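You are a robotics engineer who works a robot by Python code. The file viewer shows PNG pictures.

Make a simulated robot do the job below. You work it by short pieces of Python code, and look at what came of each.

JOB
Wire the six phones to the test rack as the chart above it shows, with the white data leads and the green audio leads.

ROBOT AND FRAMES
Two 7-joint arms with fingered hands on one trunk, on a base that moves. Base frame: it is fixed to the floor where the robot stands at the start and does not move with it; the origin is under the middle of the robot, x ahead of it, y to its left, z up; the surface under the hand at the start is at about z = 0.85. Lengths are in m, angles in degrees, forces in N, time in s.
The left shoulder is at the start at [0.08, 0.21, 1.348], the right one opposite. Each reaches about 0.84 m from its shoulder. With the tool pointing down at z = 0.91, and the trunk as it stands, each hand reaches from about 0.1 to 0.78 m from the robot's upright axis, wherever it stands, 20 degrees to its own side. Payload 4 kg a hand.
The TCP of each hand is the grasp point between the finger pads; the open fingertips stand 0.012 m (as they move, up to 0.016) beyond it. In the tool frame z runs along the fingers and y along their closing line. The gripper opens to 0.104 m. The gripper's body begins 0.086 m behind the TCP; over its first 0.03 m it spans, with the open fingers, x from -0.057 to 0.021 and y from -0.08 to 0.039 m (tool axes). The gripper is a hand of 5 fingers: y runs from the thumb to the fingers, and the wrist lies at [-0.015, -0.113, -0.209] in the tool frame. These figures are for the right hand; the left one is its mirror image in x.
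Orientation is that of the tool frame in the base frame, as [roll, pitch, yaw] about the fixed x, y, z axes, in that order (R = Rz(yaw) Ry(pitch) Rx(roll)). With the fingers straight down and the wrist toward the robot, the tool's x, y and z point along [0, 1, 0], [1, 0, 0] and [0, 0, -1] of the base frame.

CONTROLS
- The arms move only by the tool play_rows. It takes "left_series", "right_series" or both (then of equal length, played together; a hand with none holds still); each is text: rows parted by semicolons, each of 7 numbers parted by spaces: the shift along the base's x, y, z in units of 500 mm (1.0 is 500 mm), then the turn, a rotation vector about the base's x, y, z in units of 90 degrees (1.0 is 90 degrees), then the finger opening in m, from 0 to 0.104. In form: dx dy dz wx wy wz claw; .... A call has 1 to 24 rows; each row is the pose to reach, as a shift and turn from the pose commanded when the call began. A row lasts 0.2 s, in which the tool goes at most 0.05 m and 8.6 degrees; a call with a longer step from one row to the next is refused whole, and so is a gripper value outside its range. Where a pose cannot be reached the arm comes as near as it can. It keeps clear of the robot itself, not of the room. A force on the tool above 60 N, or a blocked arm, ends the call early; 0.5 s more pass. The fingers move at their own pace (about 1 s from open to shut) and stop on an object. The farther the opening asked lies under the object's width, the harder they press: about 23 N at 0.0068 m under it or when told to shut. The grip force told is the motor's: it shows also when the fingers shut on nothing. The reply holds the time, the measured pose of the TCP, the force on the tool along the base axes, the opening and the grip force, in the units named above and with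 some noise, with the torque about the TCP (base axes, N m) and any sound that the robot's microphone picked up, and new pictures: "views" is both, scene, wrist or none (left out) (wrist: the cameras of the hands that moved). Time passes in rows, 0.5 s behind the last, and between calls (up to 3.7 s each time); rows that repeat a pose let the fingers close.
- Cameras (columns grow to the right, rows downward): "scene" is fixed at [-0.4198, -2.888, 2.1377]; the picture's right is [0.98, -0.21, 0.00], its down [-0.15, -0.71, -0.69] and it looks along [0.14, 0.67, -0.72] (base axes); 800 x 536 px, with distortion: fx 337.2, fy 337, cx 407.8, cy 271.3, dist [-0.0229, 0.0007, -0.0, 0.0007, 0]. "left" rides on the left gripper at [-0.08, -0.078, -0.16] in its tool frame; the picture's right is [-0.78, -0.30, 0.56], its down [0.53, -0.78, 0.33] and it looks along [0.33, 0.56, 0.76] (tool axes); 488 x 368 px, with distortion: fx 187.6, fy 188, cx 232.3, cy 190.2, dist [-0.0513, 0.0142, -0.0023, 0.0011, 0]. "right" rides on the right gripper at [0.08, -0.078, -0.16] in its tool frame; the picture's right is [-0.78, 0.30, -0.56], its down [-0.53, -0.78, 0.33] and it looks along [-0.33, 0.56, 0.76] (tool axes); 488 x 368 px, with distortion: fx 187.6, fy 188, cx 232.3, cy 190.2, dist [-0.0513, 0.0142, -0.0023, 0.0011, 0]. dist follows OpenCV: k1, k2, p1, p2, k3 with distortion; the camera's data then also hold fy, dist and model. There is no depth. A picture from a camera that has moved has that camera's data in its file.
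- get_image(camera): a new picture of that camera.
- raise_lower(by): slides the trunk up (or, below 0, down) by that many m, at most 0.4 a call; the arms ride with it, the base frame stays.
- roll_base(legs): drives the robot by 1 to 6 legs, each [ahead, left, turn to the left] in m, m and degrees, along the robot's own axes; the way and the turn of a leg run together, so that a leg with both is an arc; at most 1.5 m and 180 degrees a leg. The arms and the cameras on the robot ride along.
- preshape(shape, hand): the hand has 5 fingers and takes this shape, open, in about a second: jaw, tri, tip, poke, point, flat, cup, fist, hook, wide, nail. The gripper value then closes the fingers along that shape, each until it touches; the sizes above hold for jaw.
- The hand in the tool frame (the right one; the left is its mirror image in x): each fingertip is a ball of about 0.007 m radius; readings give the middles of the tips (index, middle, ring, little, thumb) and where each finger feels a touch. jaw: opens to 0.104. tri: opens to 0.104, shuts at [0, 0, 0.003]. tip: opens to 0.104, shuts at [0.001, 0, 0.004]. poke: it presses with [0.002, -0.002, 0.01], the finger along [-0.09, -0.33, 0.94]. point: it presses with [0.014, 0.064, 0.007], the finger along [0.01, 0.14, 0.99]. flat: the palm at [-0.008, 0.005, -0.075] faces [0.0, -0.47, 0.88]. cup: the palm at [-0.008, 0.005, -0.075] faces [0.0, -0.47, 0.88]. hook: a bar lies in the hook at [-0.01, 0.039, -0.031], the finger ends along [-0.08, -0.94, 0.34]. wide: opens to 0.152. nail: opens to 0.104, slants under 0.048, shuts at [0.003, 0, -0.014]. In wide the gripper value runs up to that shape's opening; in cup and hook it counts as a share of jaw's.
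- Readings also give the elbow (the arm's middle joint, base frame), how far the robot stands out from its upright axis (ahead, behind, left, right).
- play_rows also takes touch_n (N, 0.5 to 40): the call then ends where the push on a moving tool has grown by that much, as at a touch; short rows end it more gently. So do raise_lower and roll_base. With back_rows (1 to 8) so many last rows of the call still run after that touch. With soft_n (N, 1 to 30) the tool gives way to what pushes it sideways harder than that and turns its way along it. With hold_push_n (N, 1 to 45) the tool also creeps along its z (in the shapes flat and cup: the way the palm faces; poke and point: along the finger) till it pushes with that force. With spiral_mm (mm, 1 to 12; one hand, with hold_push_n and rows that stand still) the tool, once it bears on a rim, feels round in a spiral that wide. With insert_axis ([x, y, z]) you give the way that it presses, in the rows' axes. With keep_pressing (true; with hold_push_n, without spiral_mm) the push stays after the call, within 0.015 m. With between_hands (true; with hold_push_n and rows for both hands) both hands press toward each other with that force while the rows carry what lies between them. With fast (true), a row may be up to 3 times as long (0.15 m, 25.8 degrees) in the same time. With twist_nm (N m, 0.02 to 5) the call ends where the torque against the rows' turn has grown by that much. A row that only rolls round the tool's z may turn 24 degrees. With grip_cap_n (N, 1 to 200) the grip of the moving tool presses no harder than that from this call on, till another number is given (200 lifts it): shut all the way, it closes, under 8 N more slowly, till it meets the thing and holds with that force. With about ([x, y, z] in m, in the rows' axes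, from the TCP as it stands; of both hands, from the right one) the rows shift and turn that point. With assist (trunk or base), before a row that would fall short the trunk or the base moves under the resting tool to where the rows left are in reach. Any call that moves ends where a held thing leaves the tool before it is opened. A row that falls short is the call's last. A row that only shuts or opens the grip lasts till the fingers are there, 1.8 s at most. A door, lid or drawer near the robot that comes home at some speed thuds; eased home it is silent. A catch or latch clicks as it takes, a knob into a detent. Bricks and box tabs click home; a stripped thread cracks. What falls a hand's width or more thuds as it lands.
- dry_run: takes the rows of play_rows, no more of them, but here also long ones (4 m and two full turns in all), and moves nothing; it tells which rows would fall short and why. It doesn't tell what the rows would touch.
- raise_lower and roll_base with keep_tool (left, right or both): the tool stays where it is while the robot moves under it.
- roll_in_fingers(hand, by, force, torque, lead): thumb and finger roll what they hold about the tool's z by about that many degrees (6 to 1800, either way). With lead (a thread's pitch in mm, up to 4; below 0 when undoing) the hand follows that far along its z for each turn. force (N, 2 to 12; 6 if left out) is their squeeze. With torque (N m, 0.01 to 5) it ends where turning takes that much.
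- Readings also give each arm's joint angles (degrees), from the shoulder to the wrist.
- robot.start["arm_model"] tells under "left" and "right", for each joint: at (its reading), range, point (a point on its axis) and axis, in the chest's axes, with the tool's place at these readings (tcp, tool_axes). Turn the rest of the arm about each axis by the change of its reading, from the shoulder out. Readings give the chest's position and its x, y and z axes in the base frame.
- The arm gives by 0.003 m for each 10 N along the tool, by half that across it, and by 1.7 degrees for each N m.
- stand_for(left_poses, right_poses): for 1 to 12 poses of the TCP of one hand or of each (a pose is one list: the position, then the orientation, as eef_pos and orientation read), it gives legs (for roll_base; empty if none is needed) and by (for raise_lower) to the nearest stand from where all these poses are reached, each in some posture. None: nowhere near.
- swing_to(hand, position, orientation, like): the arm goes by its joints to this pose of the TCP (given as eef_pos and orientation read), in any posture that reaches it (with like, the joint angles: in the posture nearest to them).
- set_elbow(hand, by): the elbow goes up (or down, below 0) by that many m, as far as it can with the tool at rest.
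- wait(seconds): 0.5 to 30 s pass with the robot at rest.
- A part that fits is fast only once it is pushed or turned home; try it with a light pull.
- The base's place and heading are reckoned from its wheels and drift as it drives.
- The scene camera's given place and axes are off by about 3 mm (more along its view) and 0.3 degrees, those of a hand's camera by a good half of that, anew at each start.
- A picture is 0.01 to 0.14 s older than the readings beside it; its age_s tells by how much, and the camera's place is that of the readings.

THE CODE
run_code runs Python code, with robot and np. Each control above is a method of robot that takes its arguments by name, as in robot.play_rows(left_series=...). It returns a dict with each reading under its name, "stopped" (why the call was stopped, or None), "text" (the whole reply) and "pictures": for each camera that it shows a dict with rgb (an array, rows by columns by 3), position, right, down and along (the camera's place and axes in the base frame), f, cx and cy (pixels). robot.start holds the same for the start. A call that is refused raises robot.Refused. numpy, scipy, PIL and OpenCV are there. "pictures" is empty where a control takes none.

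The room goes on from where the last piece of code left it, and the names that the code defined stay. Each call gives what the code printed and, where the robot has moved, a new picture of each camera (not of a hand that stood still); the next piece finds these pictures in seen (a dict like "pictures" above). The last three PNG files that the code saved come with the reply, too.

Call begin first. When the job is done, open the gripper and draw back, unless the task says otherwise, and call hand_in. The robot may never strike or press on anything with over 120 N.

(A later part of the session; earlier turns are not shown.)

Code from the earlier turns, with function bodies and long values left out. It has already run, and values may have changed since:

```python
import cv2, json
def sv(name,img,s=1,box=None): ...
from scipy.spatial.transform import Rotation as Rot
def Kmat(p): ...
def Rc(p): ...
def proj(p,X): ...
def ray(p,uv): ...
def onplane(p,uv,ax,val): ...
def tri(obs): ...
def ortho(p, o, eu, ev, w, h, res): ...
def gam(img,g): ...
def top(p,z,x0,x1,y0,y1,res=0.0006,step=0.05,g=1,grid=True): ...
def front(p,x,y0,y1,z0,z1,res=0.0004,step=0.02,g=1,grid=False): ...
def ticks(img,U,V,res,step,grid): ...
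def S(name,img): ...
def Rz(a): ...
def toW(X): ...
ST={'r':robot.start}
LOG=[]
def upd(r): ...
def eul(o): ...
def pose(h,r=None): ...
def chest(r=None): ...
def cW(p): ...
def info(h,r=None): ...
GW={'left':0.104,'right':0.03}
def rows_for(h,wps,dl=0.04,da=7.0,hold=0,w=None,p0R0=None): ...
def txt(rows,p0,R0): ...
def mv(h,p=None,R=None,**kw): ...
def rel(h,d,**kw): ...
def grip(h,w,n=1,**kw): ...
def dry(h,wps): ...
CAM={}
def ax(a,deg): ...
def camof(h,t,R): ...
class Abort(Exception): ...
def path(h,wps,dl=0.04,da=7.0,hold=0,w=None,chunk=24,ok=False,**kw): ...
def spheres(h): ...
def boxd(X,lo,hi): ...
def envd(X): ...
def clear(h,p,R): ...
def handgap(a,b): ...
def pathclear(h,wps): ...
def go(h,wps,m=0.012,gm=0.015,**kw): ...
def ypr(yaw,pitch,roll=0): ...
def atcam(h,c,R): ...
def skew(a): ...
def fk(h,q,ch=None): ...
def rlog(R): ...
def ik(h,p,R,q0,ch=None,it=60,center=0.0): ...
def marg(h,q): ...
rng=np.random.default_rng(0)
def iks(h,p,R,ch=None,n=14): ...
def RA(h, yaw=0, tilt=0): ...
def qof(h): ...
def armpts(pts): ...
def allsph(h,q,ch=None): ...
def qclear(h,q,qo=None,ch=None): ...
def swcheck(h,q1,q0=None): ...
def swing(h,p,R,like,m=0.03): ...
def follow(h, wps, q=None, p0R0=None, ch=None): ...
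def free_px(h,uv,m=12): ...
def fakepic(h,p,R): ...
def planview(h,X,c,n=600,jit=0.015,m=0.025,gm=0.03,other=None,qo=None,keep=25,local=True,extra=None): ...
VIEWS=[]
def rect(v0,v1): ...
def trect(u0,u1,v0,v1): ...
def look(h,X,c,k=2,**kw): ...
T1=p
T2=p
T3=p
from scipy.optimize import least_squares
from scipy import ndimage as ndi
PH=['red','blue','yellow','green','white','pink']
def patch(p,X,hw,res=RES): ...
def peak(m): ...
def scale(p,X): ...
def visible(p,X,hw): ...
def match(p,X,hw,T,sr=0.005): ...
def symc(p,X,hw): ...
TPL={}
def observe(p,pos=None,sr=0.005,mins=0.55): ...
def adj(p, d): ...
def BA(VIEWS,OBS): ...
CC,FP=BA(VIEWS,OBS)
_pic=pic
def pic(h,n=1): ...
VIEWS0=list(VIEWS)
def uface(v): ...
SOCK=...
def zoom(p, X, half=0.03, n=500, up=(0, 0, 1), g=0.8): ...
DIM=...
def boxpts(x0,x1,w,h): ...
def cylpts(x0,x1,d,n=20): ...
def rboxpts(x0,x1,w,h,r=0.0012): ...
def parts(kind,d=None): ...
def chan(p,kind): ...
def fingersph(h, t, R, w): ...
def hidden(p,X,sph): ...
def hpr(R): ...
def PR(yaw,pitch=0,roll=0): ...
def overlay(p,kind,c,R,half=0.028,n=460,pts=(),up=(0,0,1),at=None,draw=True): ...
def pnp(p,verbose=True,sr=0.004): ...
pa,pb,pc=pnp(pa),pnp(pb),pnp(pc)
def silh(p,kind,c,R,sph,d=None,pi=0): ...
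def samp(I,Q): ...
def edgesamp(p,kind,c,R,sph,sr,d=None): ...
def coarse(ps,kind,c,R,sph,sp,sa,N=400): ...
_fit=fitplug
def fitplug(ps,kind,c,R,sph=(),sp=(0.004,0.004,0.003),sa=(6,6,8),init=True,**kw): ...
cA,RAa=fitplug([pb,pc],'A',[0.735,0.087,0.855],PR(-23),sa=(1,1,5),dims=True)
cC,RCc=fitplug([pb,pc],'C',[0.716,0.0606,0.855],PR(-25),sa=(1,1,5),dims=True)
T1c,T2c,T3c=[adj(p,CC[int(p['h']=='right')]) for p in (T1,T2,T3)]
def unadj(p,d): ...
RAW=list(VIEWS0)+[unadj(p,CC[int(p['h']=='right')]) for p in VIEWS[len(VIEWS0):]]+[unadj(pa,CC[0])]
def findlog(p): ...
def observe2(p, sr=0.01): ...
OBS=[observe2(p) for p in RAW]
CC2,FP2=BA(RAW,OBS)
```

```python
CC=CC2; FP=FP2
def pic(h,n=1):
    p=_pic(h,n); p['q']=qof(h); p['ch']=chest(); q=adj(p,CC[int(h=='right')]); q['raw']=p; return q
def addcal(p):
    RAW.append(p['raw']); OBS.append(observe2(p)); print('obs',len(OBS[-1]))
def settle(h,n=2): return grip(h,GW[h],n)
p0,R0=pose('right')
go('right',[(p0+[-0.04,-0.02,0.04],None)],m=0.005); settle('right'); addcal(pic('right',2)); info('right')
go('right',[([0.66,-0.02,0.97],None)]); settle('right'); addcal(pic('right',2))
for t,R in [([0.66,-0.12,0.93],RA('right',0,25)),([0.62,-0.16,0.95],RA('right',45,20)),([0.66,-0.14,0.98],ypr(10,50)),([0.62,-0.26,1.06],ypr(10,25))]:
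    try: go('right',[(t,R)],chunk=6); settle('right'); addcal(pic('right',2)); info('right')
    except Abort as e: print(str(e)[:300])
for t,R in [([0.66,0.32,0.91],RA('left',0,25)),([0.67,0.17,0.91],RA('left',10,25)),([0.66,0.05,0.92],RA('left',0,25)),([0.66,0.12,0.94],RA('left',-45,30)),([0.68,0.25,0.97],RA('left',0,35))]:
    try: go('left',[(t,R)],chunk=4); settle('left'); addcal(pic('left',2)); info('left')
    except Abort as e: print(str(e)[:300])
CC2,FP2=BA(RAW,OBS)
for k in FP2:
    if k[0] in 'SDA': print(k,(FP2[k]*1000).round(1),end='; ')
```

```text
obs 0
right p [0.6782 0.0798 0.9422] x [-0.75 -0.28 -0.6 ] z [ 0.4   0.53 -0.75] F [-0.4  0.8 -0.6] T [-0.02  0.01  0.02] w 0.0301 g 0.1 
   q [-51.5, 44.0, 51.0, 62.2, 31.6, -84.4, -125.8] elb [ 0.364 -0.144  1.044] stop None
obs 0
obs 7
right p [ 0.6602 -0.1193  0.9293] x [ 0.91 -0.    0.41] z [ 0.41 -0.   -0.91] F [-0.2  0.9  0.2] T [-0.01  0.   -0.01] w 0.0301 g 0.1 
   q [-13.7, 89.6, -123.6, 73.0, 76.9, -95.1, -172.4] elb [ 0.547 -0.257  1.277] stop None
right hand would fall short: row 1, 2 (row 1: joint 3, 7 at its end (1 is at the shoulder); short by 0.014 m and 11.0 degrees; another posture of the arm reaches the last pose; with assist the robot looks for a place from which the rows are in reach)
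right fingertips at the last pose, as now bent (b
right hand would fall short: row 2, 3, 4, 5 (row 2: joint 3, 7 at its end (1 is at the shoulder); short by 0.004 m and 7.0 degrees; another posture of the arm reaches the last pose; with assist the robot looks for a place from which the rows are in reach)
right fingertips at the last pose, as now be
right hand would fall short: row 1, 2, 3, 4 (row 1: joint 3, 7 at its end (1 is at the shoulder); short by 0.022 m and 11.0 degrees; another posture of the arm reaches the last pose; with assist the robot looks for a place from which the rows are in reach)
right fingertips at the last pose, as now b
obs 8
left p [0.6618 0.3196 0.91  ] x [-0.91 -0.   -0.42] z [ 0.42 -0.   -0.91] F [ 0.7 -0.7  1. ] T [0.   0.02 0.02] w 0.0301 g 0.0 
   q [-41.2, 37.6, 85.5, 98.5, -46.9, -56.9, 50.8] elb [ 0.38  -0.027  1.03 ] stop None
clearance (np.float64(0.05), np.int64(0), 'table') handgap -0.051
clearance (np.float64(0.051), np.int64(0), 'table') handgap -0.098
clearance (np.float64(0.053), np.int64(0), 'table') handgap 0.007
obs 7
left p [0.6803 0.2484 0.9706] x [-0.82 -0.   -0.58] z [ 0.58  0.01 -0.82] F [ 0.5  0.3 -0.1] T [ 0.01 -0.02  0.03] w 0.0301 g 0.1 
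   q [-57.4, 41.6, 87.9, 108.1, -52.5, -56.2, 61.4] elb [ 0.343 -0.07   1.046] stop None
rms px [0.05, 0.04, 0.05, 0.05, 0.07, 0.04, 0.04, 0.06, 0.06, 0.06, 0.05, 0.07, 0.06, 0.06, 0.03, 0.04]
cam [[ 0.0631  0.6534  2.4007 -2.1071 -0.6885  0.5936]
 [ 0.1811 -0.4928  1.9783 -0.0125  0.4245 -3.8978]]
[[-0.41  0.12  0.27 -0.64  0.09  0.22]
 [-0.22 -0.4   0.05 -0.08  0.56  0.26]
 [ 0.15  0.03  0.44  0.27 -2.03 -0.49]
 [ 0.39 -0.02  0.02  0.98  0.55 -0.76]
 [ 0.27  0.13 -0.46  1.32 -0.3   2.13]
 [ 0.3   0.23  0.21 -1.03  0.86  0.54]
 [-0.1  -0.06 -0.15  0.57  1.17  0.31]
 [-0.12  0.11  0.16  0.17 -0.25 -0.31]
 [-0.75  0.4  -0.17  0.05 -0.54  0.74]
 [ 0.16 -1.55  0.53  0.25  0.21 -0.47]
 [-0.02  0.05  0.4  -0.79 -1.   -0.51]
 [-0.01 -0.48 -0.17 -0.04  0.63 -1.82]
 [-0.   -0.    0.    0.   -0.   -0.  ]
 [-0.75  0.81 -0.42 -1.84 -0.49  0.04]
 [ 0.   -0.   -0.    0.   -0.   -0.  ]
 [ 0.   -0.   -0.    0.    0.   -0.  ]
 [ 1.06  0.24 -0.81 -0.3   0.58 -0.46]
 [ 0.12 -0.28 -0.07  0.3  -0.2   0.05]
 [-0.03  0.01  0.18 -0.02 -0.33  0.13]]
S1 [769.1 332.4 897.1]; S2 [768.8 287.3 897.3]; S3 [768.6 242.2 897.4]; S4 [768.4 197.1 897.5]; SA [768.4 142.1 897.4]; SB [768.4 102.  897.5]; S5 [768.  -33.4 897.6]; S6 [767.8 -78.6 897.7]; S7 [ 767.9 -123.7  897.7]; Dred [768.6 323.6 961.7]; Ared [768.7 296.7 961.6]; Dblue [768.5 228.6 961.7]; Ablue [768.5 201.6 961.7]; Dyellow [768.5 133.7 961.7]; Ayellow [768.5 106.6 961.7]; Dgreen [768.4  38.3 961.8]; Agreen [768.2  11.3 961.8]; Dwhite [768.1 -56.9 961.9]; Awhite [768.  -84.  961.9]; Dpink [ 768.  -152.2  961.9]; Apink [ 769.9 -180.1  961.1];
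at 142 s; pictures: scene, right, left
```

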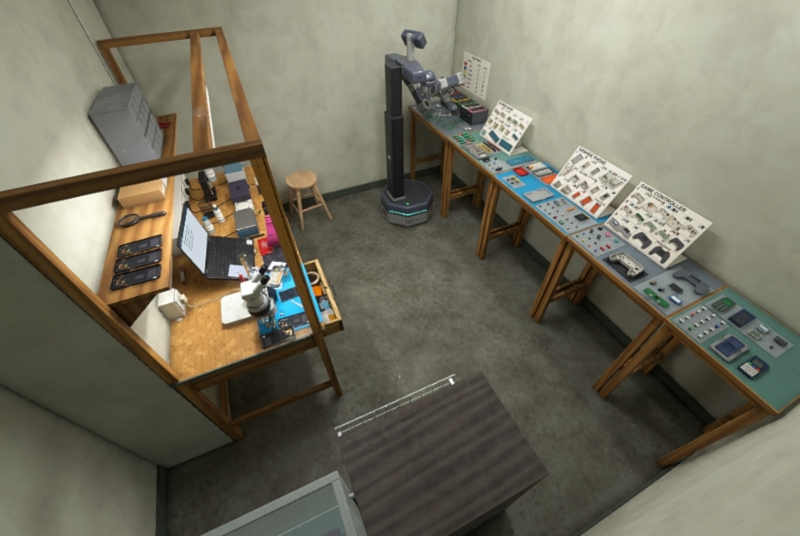

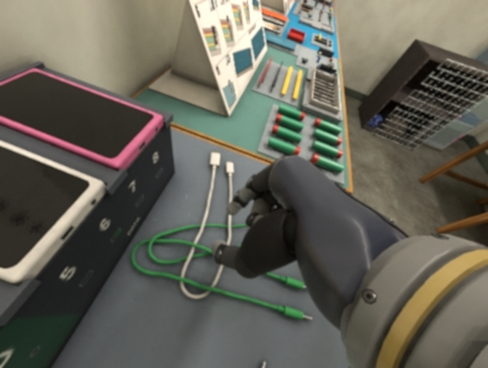

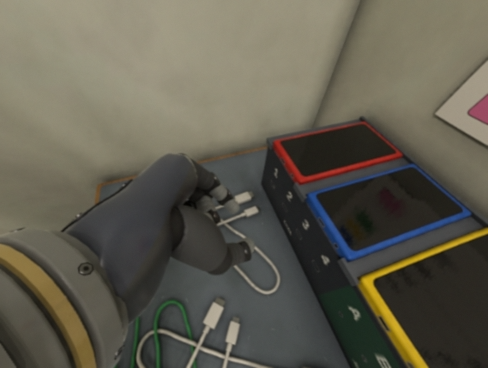

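```python
def setcal(C,F):
    global CC,FP
    CC=C;FP={k:v for k,v in F.items() if k not in('cd4','Apink','L8','S8')}
    for h in ('left','right'):
        ts=[];Rs=[]
        for p in RAW:
            if p['h']!=h: continue
            q=adj(p,CC[int(h=='right')]); t,R=p['tcp']; ts.append(R.T@(q['position']-t)); Rs.append(Rc(q)@R)
        CAM[h]=(np.median(ts,0),Rot.from_matrix(np.array(Rs)).mean().as_matrix())
    nom={'1':0.25,'2':0.205,'3':0.16,'4':0.115,'A':0.06,'B':0.02,'C':-0.02,'D':-0.06,'5':-0.115,'6':-0.16,'7':-0.205,'8':-0.25}
    N={k:np.array([0,v,0]) for k,v in nom.items()}
    for i,k in enumerate(PH):
        N['D'+k]=np.array([0,0.2415-0.095*i,0.0642]); N['A'+k]=N['D'+k]-[0,0.027,0]
    key=lambda k:k if len(k)>1 else 'S'+k
    ks=[k for k in N if key(k) in FP]
    A=np.array([[1,N[k][1],float(len(k)>1)] for k in ks]); Y=np.array([FP[key(k)]-N[k] for k in ks])
    co=np.linalg.lstsq(A,Y,rcond=None)[0]; print('rack fit',co*1000,'res',(Y-A@co).std(0)*1000)
    for k in N: SOCK[k]=N[k]+np.array([1,N[k][1],float(len(k)>1)])@co
setcal(CC2,FP2); print({k:(v*1000).round(1).tolist() for k,v in SOCK.items()})
go('left',[([0.64,0.32,0.98],None)])
print(dry('right',[([0.66,-0.14,1.02],None)])[:300])
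for m,q,e in iks('right',[0.62,-0.26,1.08],ypr(10,35),n=16): print(round(m),q.round(),e.round(2),swcheck('right',q))
```

```text
rack fit [[768.3203  81.8491 897.4879]
 [  1.9827   2.0931  -0.8756]
 [  0.0079   0.0155   0.0906]] res [0.1206 0.1097 0.0671]
{'1': [768.8, 332.4, 897.3], '2': [768.7, 287.3, 897.3], '3': [768.6, 242.2, 897.3], '4': [768.5, 197.1, 897.4], 'A': [768.4, 142.0, 897.4], 'B': [768.4, 101.9, 897.5], 'C': [768.3, 61.8, 897.5], 'D': [768.2, 21.7, 897.5], '5': [768.1, -33.4, 897.6], '6': [768.0, -78.5, 897.6], '7': [767.9, -123.6, 897.7], '8': [767.8, -168.7, 897.7], 'Dred': [768.8, 323.9, 961.6], 'Ared': [768.8, 296.8, 961.6], 'Dblue': [768.6, 228.7, 961.7], 'Ablue': [768.6, 201.6, 961.7], 'Dyellow': [768.4, 133.5, 961.7], 'Ayellow': [768.4, 106.4, 961.8], 'Dgreen': [768.2, 38.3, 961.8], 'Agreen': [768.2, 11.2, 961.8], 'Dwhite': [768.1, -56.9, 961.9], 'Awhite': [768.0, -84.0, 961.9], 'Dpink': [767.9, -152.1, 962.0], 'Apink': [767.8, -179.2, 962.0]}
right hand would fall short: row 1 (row 1: joint 7 at its end (1 is at the shoulder); short by 0.034 m and 1.0 degrees; the last pose is in reach with the trunk moved by 0.05 m; with assist the robot looks for a place from which the rows are in reach)
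right fingertips at the last pose, as now bent (
9 [-54.  -9.  50. 138.   9. -59.   0.] [ 0.2  -0.35  0.97] (array([ 0.046, -0.086]), array([ 0.39, -0.26,  0.91]), array([0.66, 0.18, 1.12]))
9 [  82.   53. -109.  138.   -3.  -56.   56.] [ 0.27 -0.56  1.09] (array([0.013, 0.045]), array([ 0.61, -0.27,  0.89]), array([ 0.67, -0.12,  1.08]))
9 [-35.  -7.  32. 138.  10. -60.  -4.] [ 0.2  -0.33  0.97] (array([ 0.041, -0.086]), array([ 0.43, -0.26,  0.91]), array([0.66, 0.15, 1.12]))
9 [-13.  -6.  12. 138.  10. -60.  -7.] [ 0.2  -0.32  0.97] (array([ 0.033, -0.088]), array([ 0.46, -0.26,  0.9 ]), array([0.66, 0.12, 1.1 ]))
9 [ 21.  -6. -21. 138.  11. -61. -11.] [ 0.2  -0.3   0.97] (array([ 0.011, -0.032]), array([ 0.5 , -0.26,  0.88]), array([0.66, 0.04, 1.08]))
at 143 s; pictures: scene, left
```

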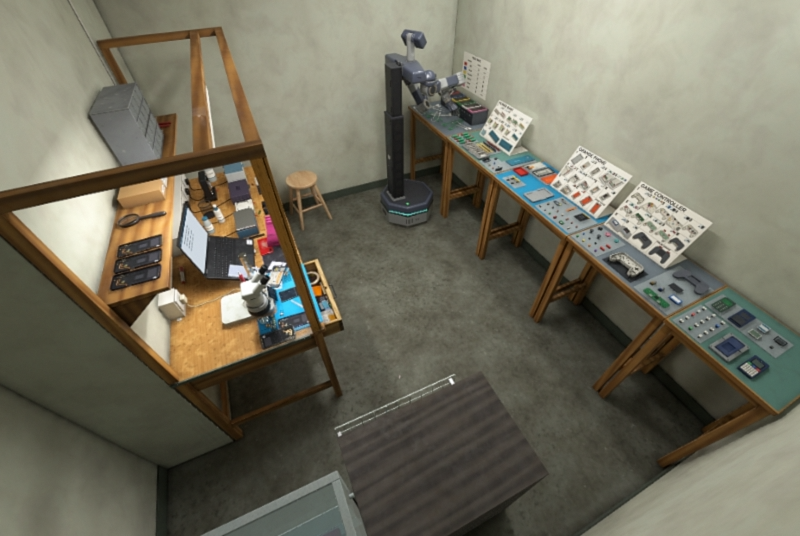

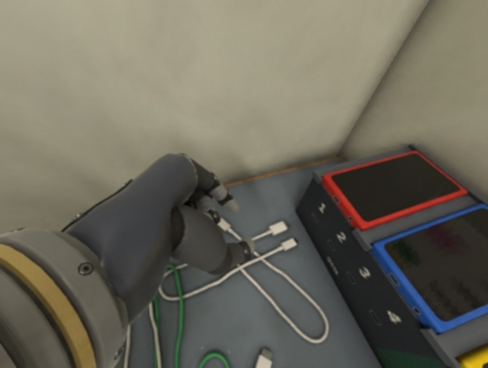

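```python
r=upd(robot.raise_lower(by=0.15)); info('right')
r=upd(robot.set_elbow(hand='right',by=-0.12)); info('right')
for tp,R in (([0.64,-0.2,1.12],ypr(20,25)),([0.64,-0.15,1.1],ypr(45,20))):
    print(dry('right',[(tp,R)])[:250])
    for m,q,e in iks('right',tp,R,n=16): print(round(m),q.round(),e.round(2),swcheck('right',q))
```

```text
right p [ 0.6605 -0.1199  1.0783] x [ 0.91 -0.    0.41] z [ 0.41 -0.   -0.91] F [-0.8  0.2  0.6] T [-0.04 -0.01 -0.03] w 0.0301 g 0.1 
   q [-14.0, 90.0, -124.3, 73.1, 77.6, -94.5, -172.2] elb [ 0.548 -0.254  1.428] stop None
right p [ 0.6599 -0.1201  1.0788] x [ 0.91 -0.    0.41] z [ 0.41 -0.   -0.91] F [ 0.3  0.1 -0.7] T [-0.02  0.    0.  ] w 0.0301 g 0.1 
   q [-14.0, 90.0, -124.3, 73.2, 77.6, -94.6, -172.2] elb [ 0.547 -0.255  1.431] stop None
right hand would fall short: row 1, 2, 3, 4, 5 (row 1: joint 3, 7 at its end (1 is at the shoulder); short by 0.009 m and 11.0 degrees; another posture of the arm reaches the last pose; with assist the robot looks for a place from which the rows are 
27 [-70. -11.  55. 120.  11. -51.  -2.] [ 0.21 -0.37  1.12] (array([ 0.096, -0.084]), array([ 0.36, -0.2 ,  1.06]), array([0.66, 0.21, 1.23]))
27 [  67.   54. -115.  120.   -3.  -48.   61.] [ 0.33 -0.55  1.25] (array([0.075, 0.043]), array([ 0.63, -0.25,  1.02]), array([ 0.68, -0.12,  1.12]))
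27 [  76.   38. -111.  120.    3.  -48.   37.] [ 0.28 -0.5   1.18] (array([0.096, 0.043]), array([ 0.59, -0.24,  0.98]), array([ 0.66, -0.12,  1.12]))
27 [ 37.  -8. -43. 120.  13. -55. -20.] [ 0.2  -0.29  1.12] (array([0.096, 0.006]), array([ 0.53, -0.2 ,  1.  ]), array([0.66, 0.  , 1.12]))
27 [ 70. -19. -67. 120.  14. -58. -36.] [ 0.2  -0.22  1.14] (array([0.082, 0.035]), array([ 0.5 , -0.2 ,  0.95]), array([ 0.66, -0.05,  1.12]))
26 [-81.  62. 117. 120.  10. -68. -86.] [ 0.28 -0.04  1.29] (array([ 0.096, -0.058]), array([ 0.43, -0.2 ,  1.08]), array([0.74, 0.23, 1.66]))
right hand would fall short: row 1, 2, 3, 4, 5, 6 (row 1: joint 3, 7 at its end (1 is at the shoulder); short by 0.003 m and 11.0 degrees; another posture of the arm reaches the last pose; with assist the robot looks for a place from which the rows a
38 [  59.   56. -105.  109.   39.  -33.   17.] [ 0.36 -0.54  1.25] (array([0.103, 0.043]), array([ 0.62, -0.19,  1.  ]), array([ 0.66, -0.12,  1.1 ]))
38 [-53.   8.  52. 109.  33. -72. -44.] [ 0.26 -0.28  1.12] (array([ 0.126, -0.076]), array([ 0.42, -0.15,  1.07]), array([0.66, 0.19, 1.26]))
38 [-24.   6.  20. 109.  34. -70. -40.] [ 0.26 -0.3   1.12] (array([ 0.126, -0.08 ]), array([ 0.47, -0.15,  1.06]), array([0.66, 0.14, 1.19]))
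38 [  0.   5.  -6. 109.  35. -68. -38.] [ 0.26 -0.31  1.12] (array([ 0.126, -0.031]), array([ 0.51, -0.15,  1.04]), array([0.66, 0.08, 1.14]))
38 [ 23.   6. -31. 109.  36. -67. -36.] [ 0.26 -0.33  1.12] (array([0.126, 0.009]), array([ 0.53, -0.15,  1.02]), array([0.66, 0.01, 1.11]))
29 [  50.   77. -118.  109.   14.  -22.   63.] [ 0.43 -0.55  1.36] (array([0.079, 0.043]), array([ 0.64, -0.21,  1.05]), array([ 0.72, -0.12,  1.1 ]))
19 [  -7.    5.    1.  109. -145.   69.  141.] [ 0.26 -0.31  1.12] (array([ 0.126, -0.031]), array([ 0.61, -0.15,  1.07]), array([0.66, 0.2 , 1.43]))
16 [ -57.    9.   55.  109. -148.   72.  135.] [ 0.26 -0.27  1.12] (array([ 0.126, -0.075]), array([ 0.54, -0.15,  1.08]), array([0.66, 0.27, 1.55]))
15 [  56.   66. -111.  109. -149.   26. -145.] [ 0.39 -0.55  1.3 ] (array([0.108, 0.043]), array([ 0.59, -0.15,  1.08]), array([0.78, 0.02, 1.2 ]))
10 [  34.   98. -137.  109.  150.   26.  -49.] [ 0.49 -0.49  1.47] (array([0.126, 0.043]), array([ 0.58, -0.15,  1.02]), array([ 0.66, -0.09,  1.1 ]))
8 [-50.  94. 132. 109. 156.  80.  47.] [ 0.44 -0.08  1.45] (array([ 0.028, -0.053]), array([ 0.36, -0.52,  1.08]), array([0.79, 0.25, 1.94]))
2 [ 105.  -22.  -97.  109. -155.   79.  123.] [ 0.26 -0.2   1.14] (array([0.052, 0.043]), array([ 0.62, -0.15,  0.99]), array([0.71, 0.  , 1.15]))
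at 146 s; pictures: scene, right, left
```

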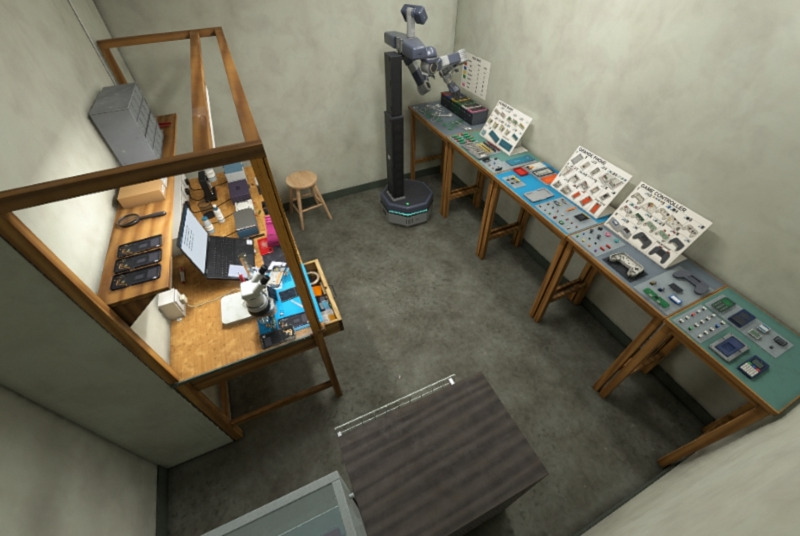

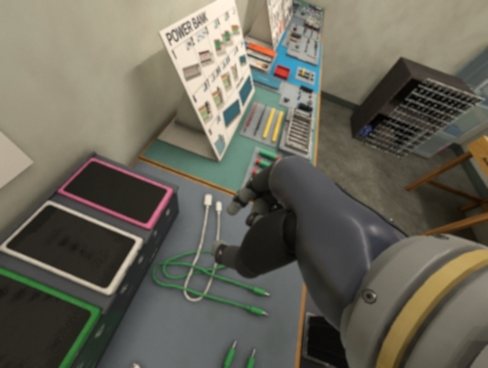

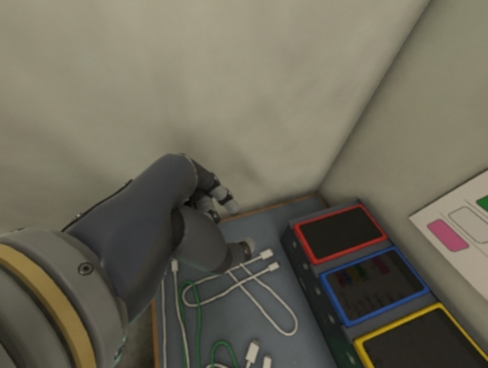

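```python
swing('right',[0.64,-0.15,1.1],ypr(45,20),[23,6,-31,109,36,-67,-36]); info('right')
```

```text
right p [ 0.6404 -0.1504  1.101 ] x [-0.71  0.71  0.01] z [ 0.24  0.25 -0.94] F [ 0.  -0.8 -0.5] T [-0.    0.03  0.02] w 0.0301 g 0.1 
   q [25.3, 5.9, -32.8, 109.1, 36.7, -66.9, -36.3] elb [ 0.261 -0.327  1.117] stop None
at 150 s; pictures: scene, right
```

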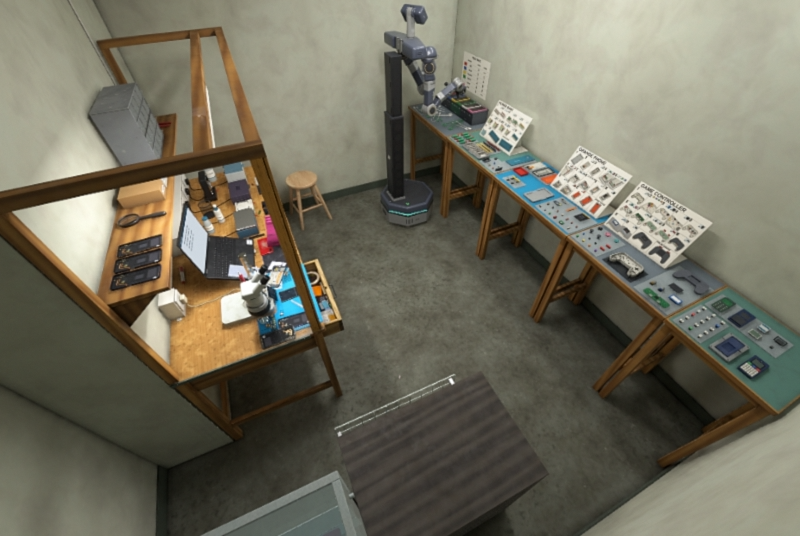

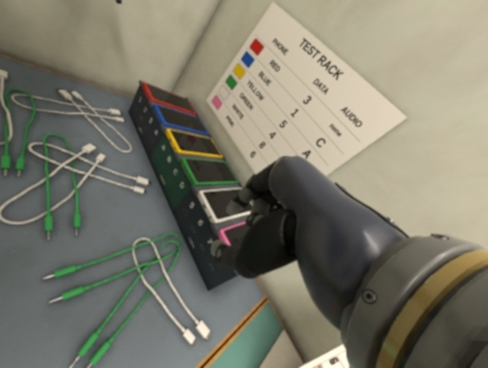

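```python
DIM['A'].update(L=0.026,W=0.016,H=0.008,l=0.009); DIM['C'].update(L=0.023,W=0.012,H=0.007,l=0.0065); DIM['J'].update(L=0.0235,W=0.0085,H=0.0085,l=0.014)
ZT=0.8525
def envd(X):
    return np.stack([boxd(X,[0.44,-3,0.7],[1,0.47,ZT]),boxd(X,[0.766,-0.21,0.8],[0.935,0.372,0.970]),0.935-X[...,0],0.478-X[...,1],boxd(X,[0.68,-0.75,0.8],[0.93,-0.32,1.13])],-1)
go('right',[([0.64,-0.22,1.15],None)])
upd(robot.raise_lower(by=-0.15))
BACK={'A':0.0145,'C':0.013,'J':0.013}
TILT=25
def graspat(h,kind,c,yaw,tilt=TILT,flip=False,back=None):
    R=RA(h,yaw+(180 if flip else 0),tilt); d=PR(yaw)[:,0]
    f=np.array(c,float)-d*(back or BACK[kind]); f[2]=ZT+0.007
    return f-R@np.array([0,0,0.0035]),R
def ontable(p,kind,c,yaw,sph=(),sp=0.004,sy=8):
    c=np.array([c[0],c[1],ZT+DIM[kind]['H']/2]); ps=p if isinstance(p,list) else [p]
    return fitplug(ps,kind,c,PR(yaw),sph,sp=(sp,sp,0.0003 if len(ps)==1 else 0.001),sa=(0.7,0.7,sy))
h='left'; kind='A'; c=np.array([0.641,0.196,0.857]); yaw=47
t,R=graspat(h,kind,c,yaw)
go(h,[(t+[0,0,0.09],R),(t+[0,0,0.03],R)],chunk=4,w=0.027); settle(h); info(h)
p=pic(h,2); c,Rp=ontable(p,kind,c,yaw,fingersph(h,*pose(h),GW[h]))
S('a.png',np.hstack([overlay(p,kind,c,Rp,0.04,500),top(p,0.8585,0.58,0.70,0.11,0.26,0.00024,0.02,grid=False)]))
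```

```text
left p [0.632  0.1843 0.8918] x [-0.62 -0.66 -0.42] z [ 0.28  0.31 -0.91] F [-0.3  0.3 -0.5] T [0.01 0.01 0.02] w 0.0275 g 0.1 
   q [-55.3, 53.4, 87.3, 78.7, -97.5, -82.6, 126.6] elb [ 0.375 -0.102  1.088] stop None
A front [638.1 196.4 856.7] ypr [43.9 -0.5  0.2] n [44] rms [0.21] sd [0.3 0.4 0.6 1.4 2.  1.4]
at 159 s; pictures: scene, right, left, a.png
```

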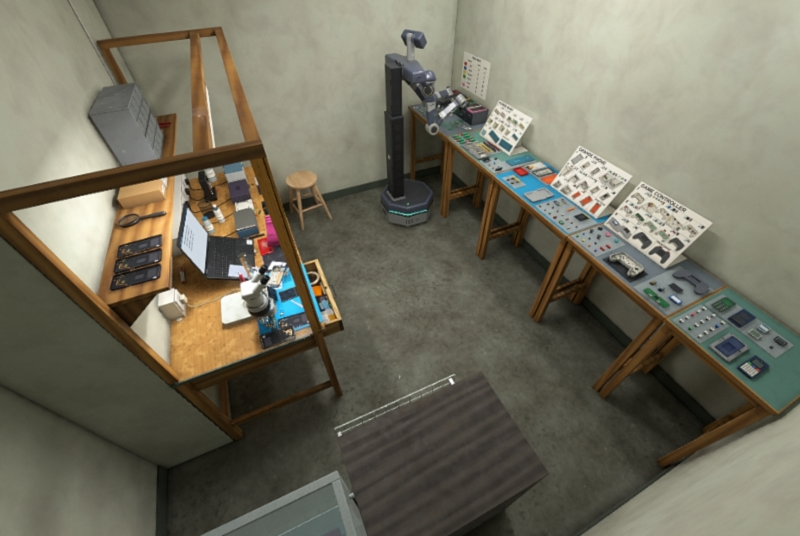

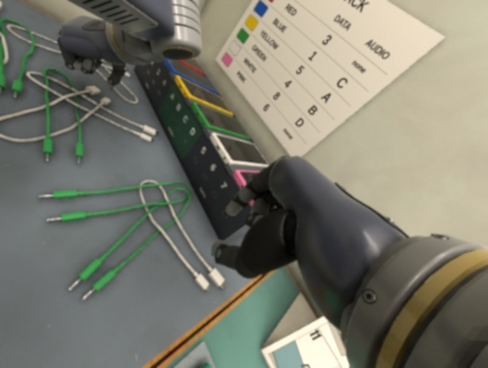

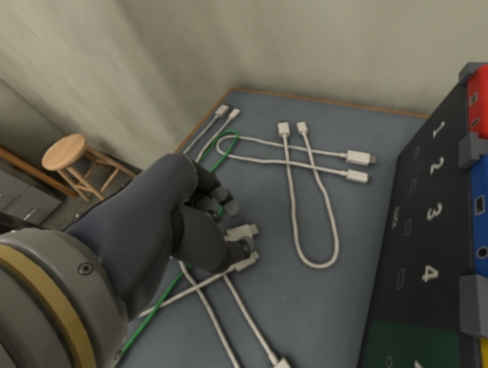

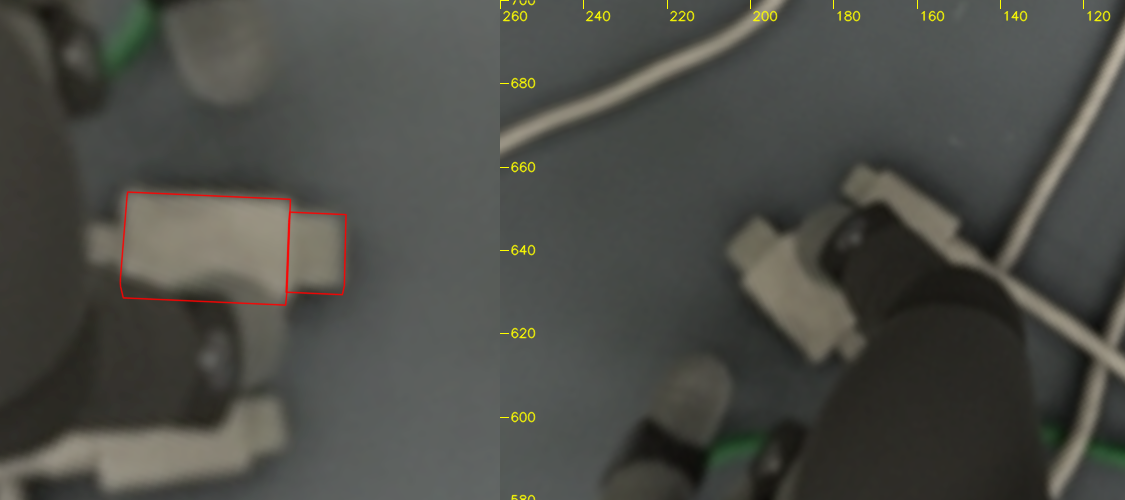

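```python
def mf(h,n=4):
    r=settle(h,n); return toW(r[h+'_mean force']).round(2)
def descend(h,kind,c,yaw,w,off=0.0,tilt=TILT,flip=False,back=None,tn=3):
    t,R=graspat(h,kind,c,yaw,tilt,flip,back); t=t+R[:,1]*off
    mv(h,t+[0,0,0.016],R,w=w,hold=2,dl=0.015)
    mv(h,t+[0,0,0.012],R,hold=1)
    r=mv(h,t+[0,0,-0.0025],R,dl=0.0012,touch_n=tn,ok=True)
    F=mf(h,3); p,_=pose(h); print('down: dz',round((p[2]-t[2])*1000,1),'dxy',((p-t)[:2]*1000).round(1),'F',F)
    return p,t,R
yaw=45
p1,t,R=descend(h,kind,c,yaw,0.024,off=0.002)
p=pic(h,2); S('a.png',np.hstack([overlay(p,kind,c,Rp,0.04,500),overlay(pic('right',2),kind,c,Rp,0.04,500)]))
print(ST['r']['text'])
```

```text
STOPPED stopped in row 11 (left hand): the force on the tool changed by as much as was asked; the commanded pose now lies on the row's line, as far along as the tool got
down: dz 0.5 dxy [-0.3  0.4] F [-0.28  0.07  1.02]
clock: 164.2
left_eef_pos: [0.5703, 0.3168, 0.8632]
left_orientation: [179.7, 24.9, -122.8]
left_contact_force: [0.9, -0.3, 0.7]
left_mean force: [-0.29, 0.01, 1.02]
left_torque: [0.0, 0.01, 0.01]
left_grip_width: 0.0248
left_grasp_force: 0.0
left_shape: tip
left_fingertips: [[-0.0004, 0.0192, 0.004], [0.0083, -0.0032, -0.047], [0.0252, -0.007, -0.0552], [0.0362, -0.0081, -0.0614], [-0.0005, -0.0199, 0.0032]]
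left_touch: [-, -, -, -, [0.0063, -0.0215, 0.0106]]
left_joint angles: [-57.0, 49.6, 89.4, 77.7, -94.3, -79.7, 127.7]
left_elbow: [0.3724, -0.013, 1.0739]
right_eef_pos: [0.6716, -0.0771, 0.9998]
right_orientation: [160.0, -0.2, 147.5]
right_contact_force: [-0.4, -0.2, 0.4]
right_mean force: [-0.3, -0.05, -0.07]
right_torque: [-0.02, 0.0, 0.0]
right_grip_width: 0.0301
right_grasp_force: 0.0
right_shape: tip
right_fingertips: [[0.0002, 0.0224, 0.0032], [-0.0089, -0.0042, -0.0467], [-0.0248, -0.0068, -0.055], [-0.0356, -0.0076, -0.062], [-0.0006, -0.0227, 0.0035]]
right_joint angles: [29.4, 12.2, -22.8, 113.5, 45.9, -82.0, -39.1]
right_elbow: [0.3522, -0.2697, 0.9719]
left joints allow a turn about the tool's z of: [100.0, -100.0]
trunk travel left (down, up): [-0.643, 0.197]
robot x, y, heading: [0.1906, -0.0606, 11.6]
stands out: [0.51, 0.27, 0.322, 0.307]
chest position: [0.1942, -0.0612, 1.2679]
chest axes: [[0.9787, 0.2053, -0.002], [-0.2053, 0.9787, 0.0006], [0.002, -0.0002, 1.0]]
stops so far: 1
at 164 s; pictures: scene, left, a.png
```

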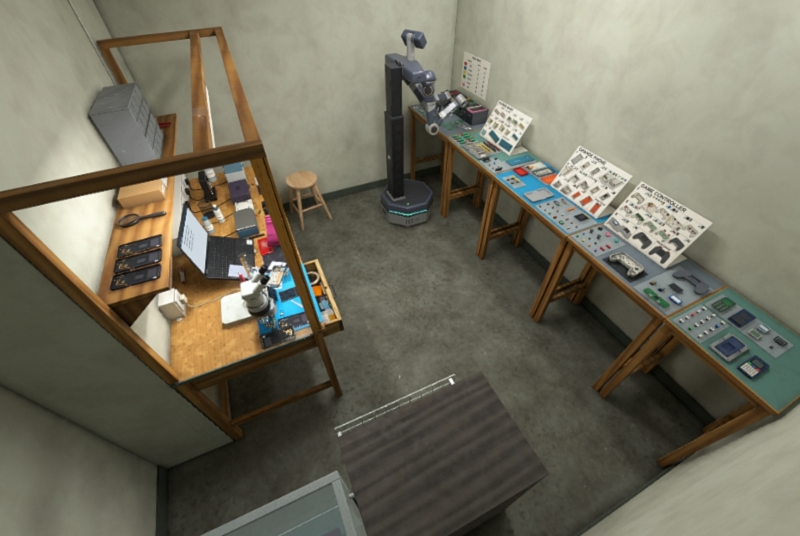

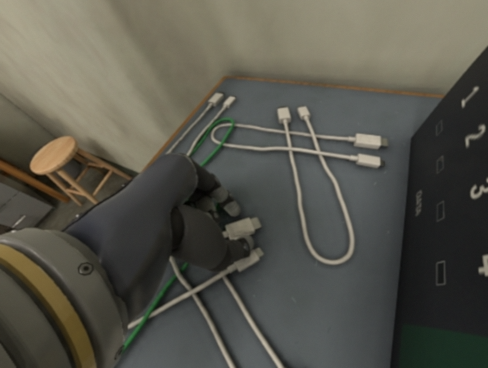

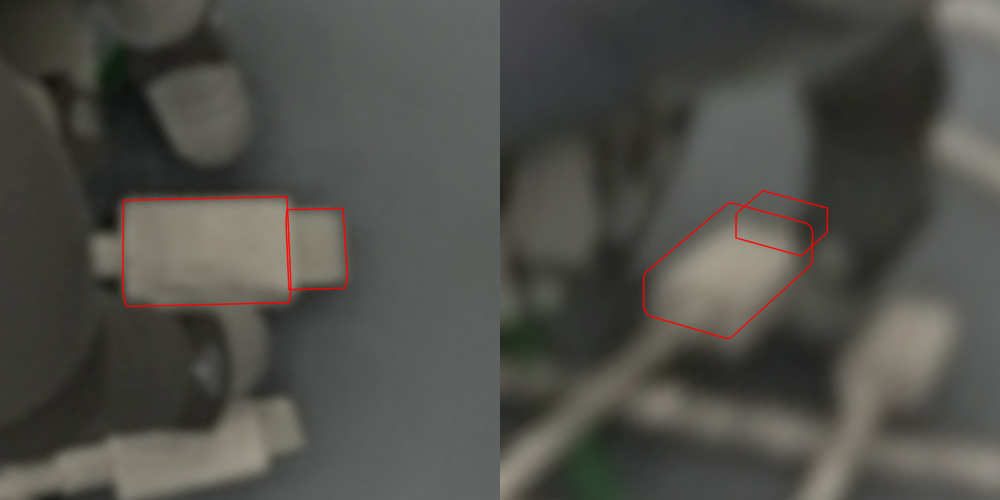

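```python
def fing(h):
    r=ST['r']; f=np.array(r[h+'_fingertips'])*1000; print('  w',r[h+'_grip_width'],'g',r[h+'_grasp_force'],'idx',f[0],'th',f[4],'touch',r.get(h+'_touch'))
r=grip(h,0.018,2); fing(h)
r=grip(h,0.008,4); fing(h); info(h)
tG,RG=pose(h)
p=pic(h,2); c1,R1=ontable(p,kind,c,45,fingersph(h,tG,RG,0.016),sp=0.002)
HOLD={}
HOLD[h]=(kind,RG.T@(c1-tG),RG.T@R1)
def held(h):
    k,cl,Rl=HOLD[h]; t,R=pose(h); return t+R@cl,R@Rl
rel(h,[0,0,0.035],dl=0.008,hold=2); fing(h); info(h)
p2=pic(h,2)
S('a.png',np.hstack([overlay(p,kind,c1,R1,0.035,500),overlay(p2,kind,*held(h),0.035,500),overlay(pic('right',2),kind,*held(h),0.035,500)]))
```

```text
w 0.0149 g 3.0 idx [-1.8  8.   1.7] th [-0.6 -8.3 -0.2] touch [[0.001, 0.0059, 0.007], None, None, None, [0.0006, -0.0058, 0.0058]]
  w 0.0132 g 5.0 idx [-0.9  9.8  2.6] th [ -1.5 -10.6   1.6] touch [[0.0011, 0.0064, 0.0062], None, None, None, [0.001, -0.0063, 0.006]]
left p [0.625  0.1878 0.8642] x [-0.65 -0.64 -0.42] z [ 0.3   0.3  -0.91] F [ 0.5 -0.   4.3] T [-0.02 -0.02  0.  ] w 0.0132 g 5.0 
   q [-57.1, 49.6, 89.4, 78.0, -94.4, -79.8, 127.6] elb [ 0.361 -0.093  1.074] stop None
A front [635.4 197.8 856.6] ypr [44.3 -0.3 -0.5] n [35] rms [0.13] sd [0.3 0.4 0.6 1.4 1.4 1.1] 
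STOPPED stopped in row 4 (left hand): the held thing left the tool; the commanded pose is now the measured one
left p [0.6251 0.1878 0.8765] x [-0.64 -0.64 -0.42] z [ 0.3   0.3  -0.91] F [ 1.  -1.1 -0.3] T [-0.01 -0.01 -0.01] w 0.0087 g 11.0 
   q [-57.2, 50.3, 88.3, 79.6, -94.5, -81.0, 125.8] elb [ 0.358 -0.095  1.074] stop stopped in row 4 (left hand): the held thing left the tool; the commanded pose is now the measured one
Traceback (most recent call last):
  File "code32", line 12, in <module>
    rel(h,[0,0,0.035],dl=0.008,hold=2); fing(h); info(h)
    ~~~^^^^^^^^^^^^^^^^^^^^^^^^^^^^^^^
  File "code5", line 29, in rel
    def rel(h,d,**kw): return mv(h,pose(h)[0]+np.asarray(d,float),**kw)
                              ~~^^^^^^^^^^^^^^^^^^^^^^^^^^^^^^^^^^^^^^^
  File "code5", line 28, in mv
    def mv(h,p=None,R=None,**kw): return path(h,[(p,R)],**kw)
                                         ~~~~^^^^^^^^^^^^^^^^
  File "code7", line 12, in path
    info(h); raise Abort(r['stopped'])
             ^^^^^^^^^^^^^^^^^^^^^^^^^
Abort: stopped in row 4 (left hand): the held thing left the tool; the commanded pose is now the measured one
at 168 s; pictures: scene, left
```

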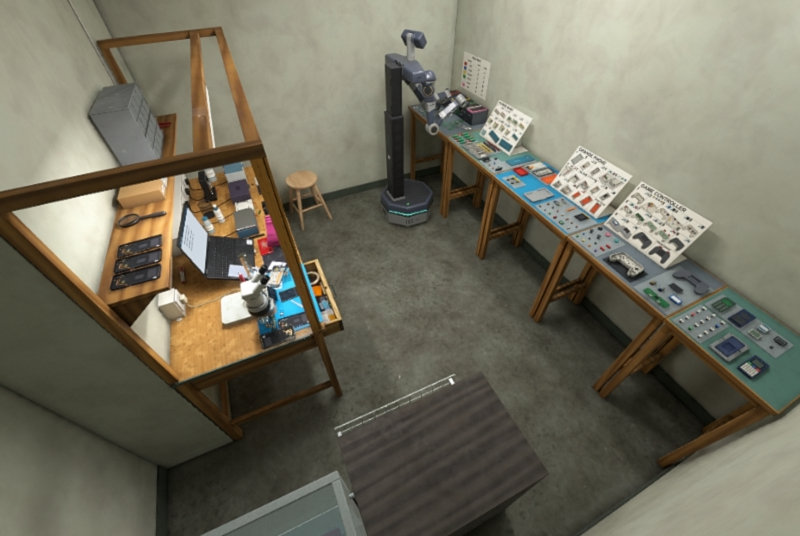

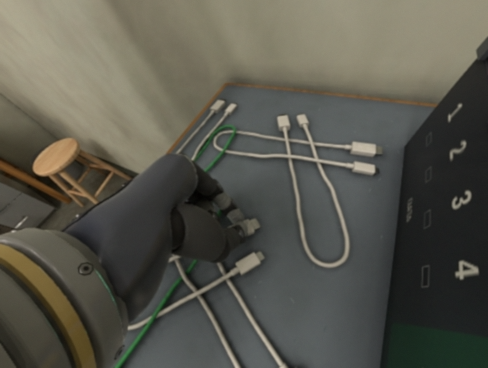

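```python
grip(h,0.026,2)
go(h,[(pose(h)[0]+[0,0,0.06],None),([0.66,0.13,0.97],RA('left',-70,0))],m=0.0,chunk=4); info(h)
t,R=pose(h)
pv=look('right',[t+[0,0,-0.02],t+[0,0,0.03],t+R[:,1]*0.03,t-R[:,1]*0.03],t-R[:,0]*0.17+[0,0,0.0],jit=0.02,gm=0.02); info('right')
ims=[]
for s in ('tip','nail'):
    upd(robot.preshape(shape=s,hand=h)); grip(h,0.04,2); grip(h,0.028,2); grip(h,0.022,2); grip(h,0.016,3); fing(h)
    pv=pic('right',3); t,R=pose(h); f=np.array(ST['r'][h+'_fingertips'])
    z=zoom(pv,t+[0,0,0.015],0.05,700); im=z['rgb']
    for zz in np.arange(-0.02,0.021,0.01):
        a=proj(z,np.array([t+R@[0,-0.045,zz],t+R@[0,0.045,zz]])).astype(int); cv2.line(im,tuple(a[0].tolist()),tuple(a[1].tolist()),(255,255,0) if abs(zz)<1e-6 else (0,200,255),1)
    for i in (0,4): cv2.circle(im,tuple(proj(z,t+R@f[i]).astype(int).tolist()),49,(255,0,0),1)
    ims.append(im)
S('a.png',np.hstack(ims))
```

```text
left p [0.661  0.1296 0.9714] x [-0.34  0.94  0.  ] z [-0.  0. -1.] F [-0.6 -0.6  0.4] T [ 0.    0.01 -0.02] w 0.0249 g 0.1 
   q [-57.7, 44.8, 78.5, 111.6, -36.5, -78.1, -18.9] elb [ 0.348 -0.079  1.054] stop None
right p [0.7718 0.1324 1.0308] x [-0.32  0.09 -0.94] z [ 0.64  0.75 -0.15] F [ 0.  -0.3 -1.1] T [ 0.01 -0.    0.  ] w 0.0301 g 0.0 
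   q [-18.1, 49.9, -21.1, 34.9, 115.1, -55.9, -171.4] elb [ 0.462 -0.253  1.061] stop None
  w 0.0169 g 0.1 idx [-1.5 14.5  4.5] th [  0.7 -15.6   2.7] touch None
  w 0.0159 g 0.0 idx [ -3.6  15.3 -14.2] th [ -3.2 -15.9 -15.1] touch None
at 192 s; pictures: scene, right, left, a.png
```

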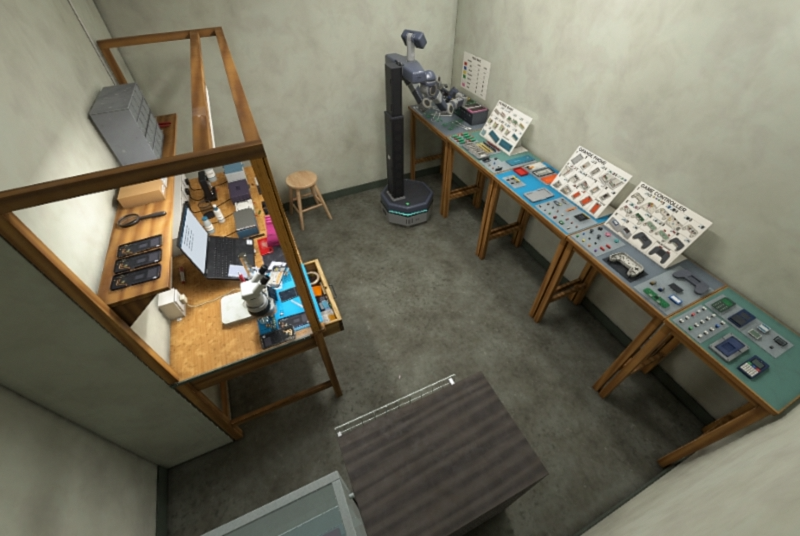

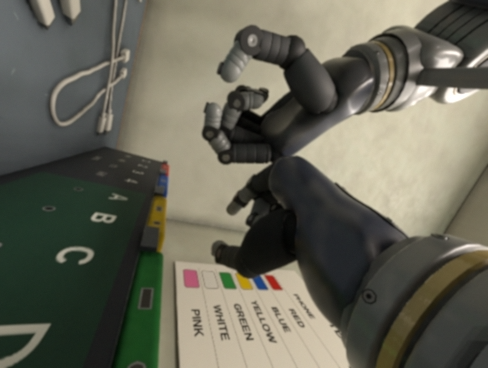

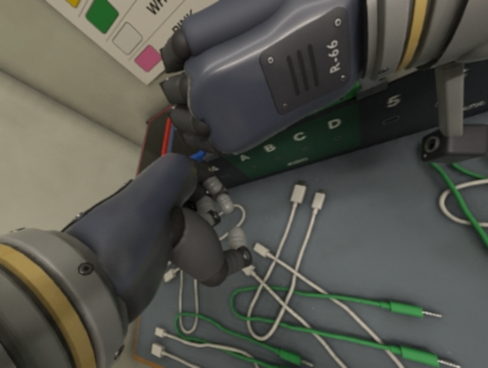

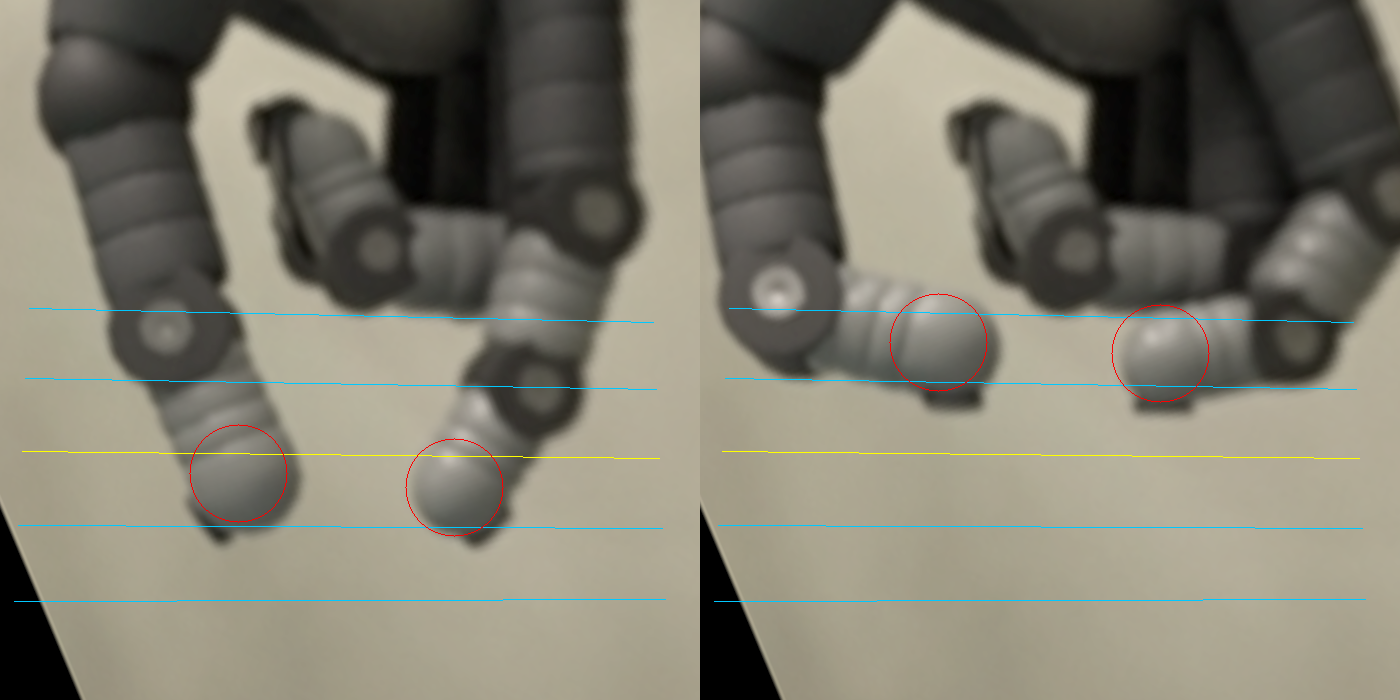

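```python
upd(robot.preshape(shape='tip',hand=h)); grip(h,0.04,2); grip(h,0.026,2)
p0,R0=pose('right')
go('right',[(p0+[-0.02,-0.08,0.03],None),([0.64,-0.2,1.02],ypr(45,25))],chunk=5,gm=0.0); info('right')
TILT=0
def graspat(h,kind,c,yaw,tilt=0,flip=False,back=None):
    R=RA(h,yaw+(180 if flip else 0),tilt); d=PR(yaw)[:,0]
    f=np.array(c,float)-d*(back or BACK[kind]); f[2]=ZT+0.0085
    return f-R@np.array([0,0,0.0035]),R
def hover(h,kind,c,yaw,w=0.026,tilt=0,flip=False,z=0.03,pre=0.08,sp=0.004,sy=8):
    t,R=graspat(h,kind,c,yaw,tilt,flip)
    go(h,([(t+[0,0,pre],R)] if pre else [])+[(t+[0,0,z]+R[:,1]*(-0.006),R)],chunk=4,w=w,m=0.005); settle(h); info(h)
    p=pic(h,2); c,Rp=ontable(p,kind,c,yaw,fingersph(h,*pose(h),GW[h]),sp,sy)
    return p,c,Rp
p,c,Rp=hover(h,'A',c1,44)
S('a.png',overlay(p,kind,c,Rp,0.04,500))
```

```text
right p [ 0.6371 -0.2009  1.0221] x [-0.71  0.71  0.  ] z [ 0.3  0.3 -0.9] F [ 0.1 -0.4  0.3] T [-0.02  0.    0.04] w 0.0301 g 0.0 
   q [29.3, 11.2, -24.2, 116.6, 47.5, -78.6, -37.1] elb [ 0.286 -0.339  0.97 ] stop None
left p [0.6281 0.1838 0.8938] x [-0.72 -0.7  -0.  ] z [-0.  0. -1.] F [0.3 0.4 0.6] T [ 0.01 -0.03 -0.03] w 0.0265 g 0.0 
   q [-39.1, 59.3, 82.0, 70.3, -94.3, -95.9, 103.9] elb [ 0.441 -0.068  1.112] stop None
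A front [636.3 198.2 856.4] ypr [47.7 -0.9 -1. ] n [50] rms [0.18] sd [0.5 0.4 0.6 1.4 1.5 1.2]
at 208 s; pictures: scene, right, left, a.png
```

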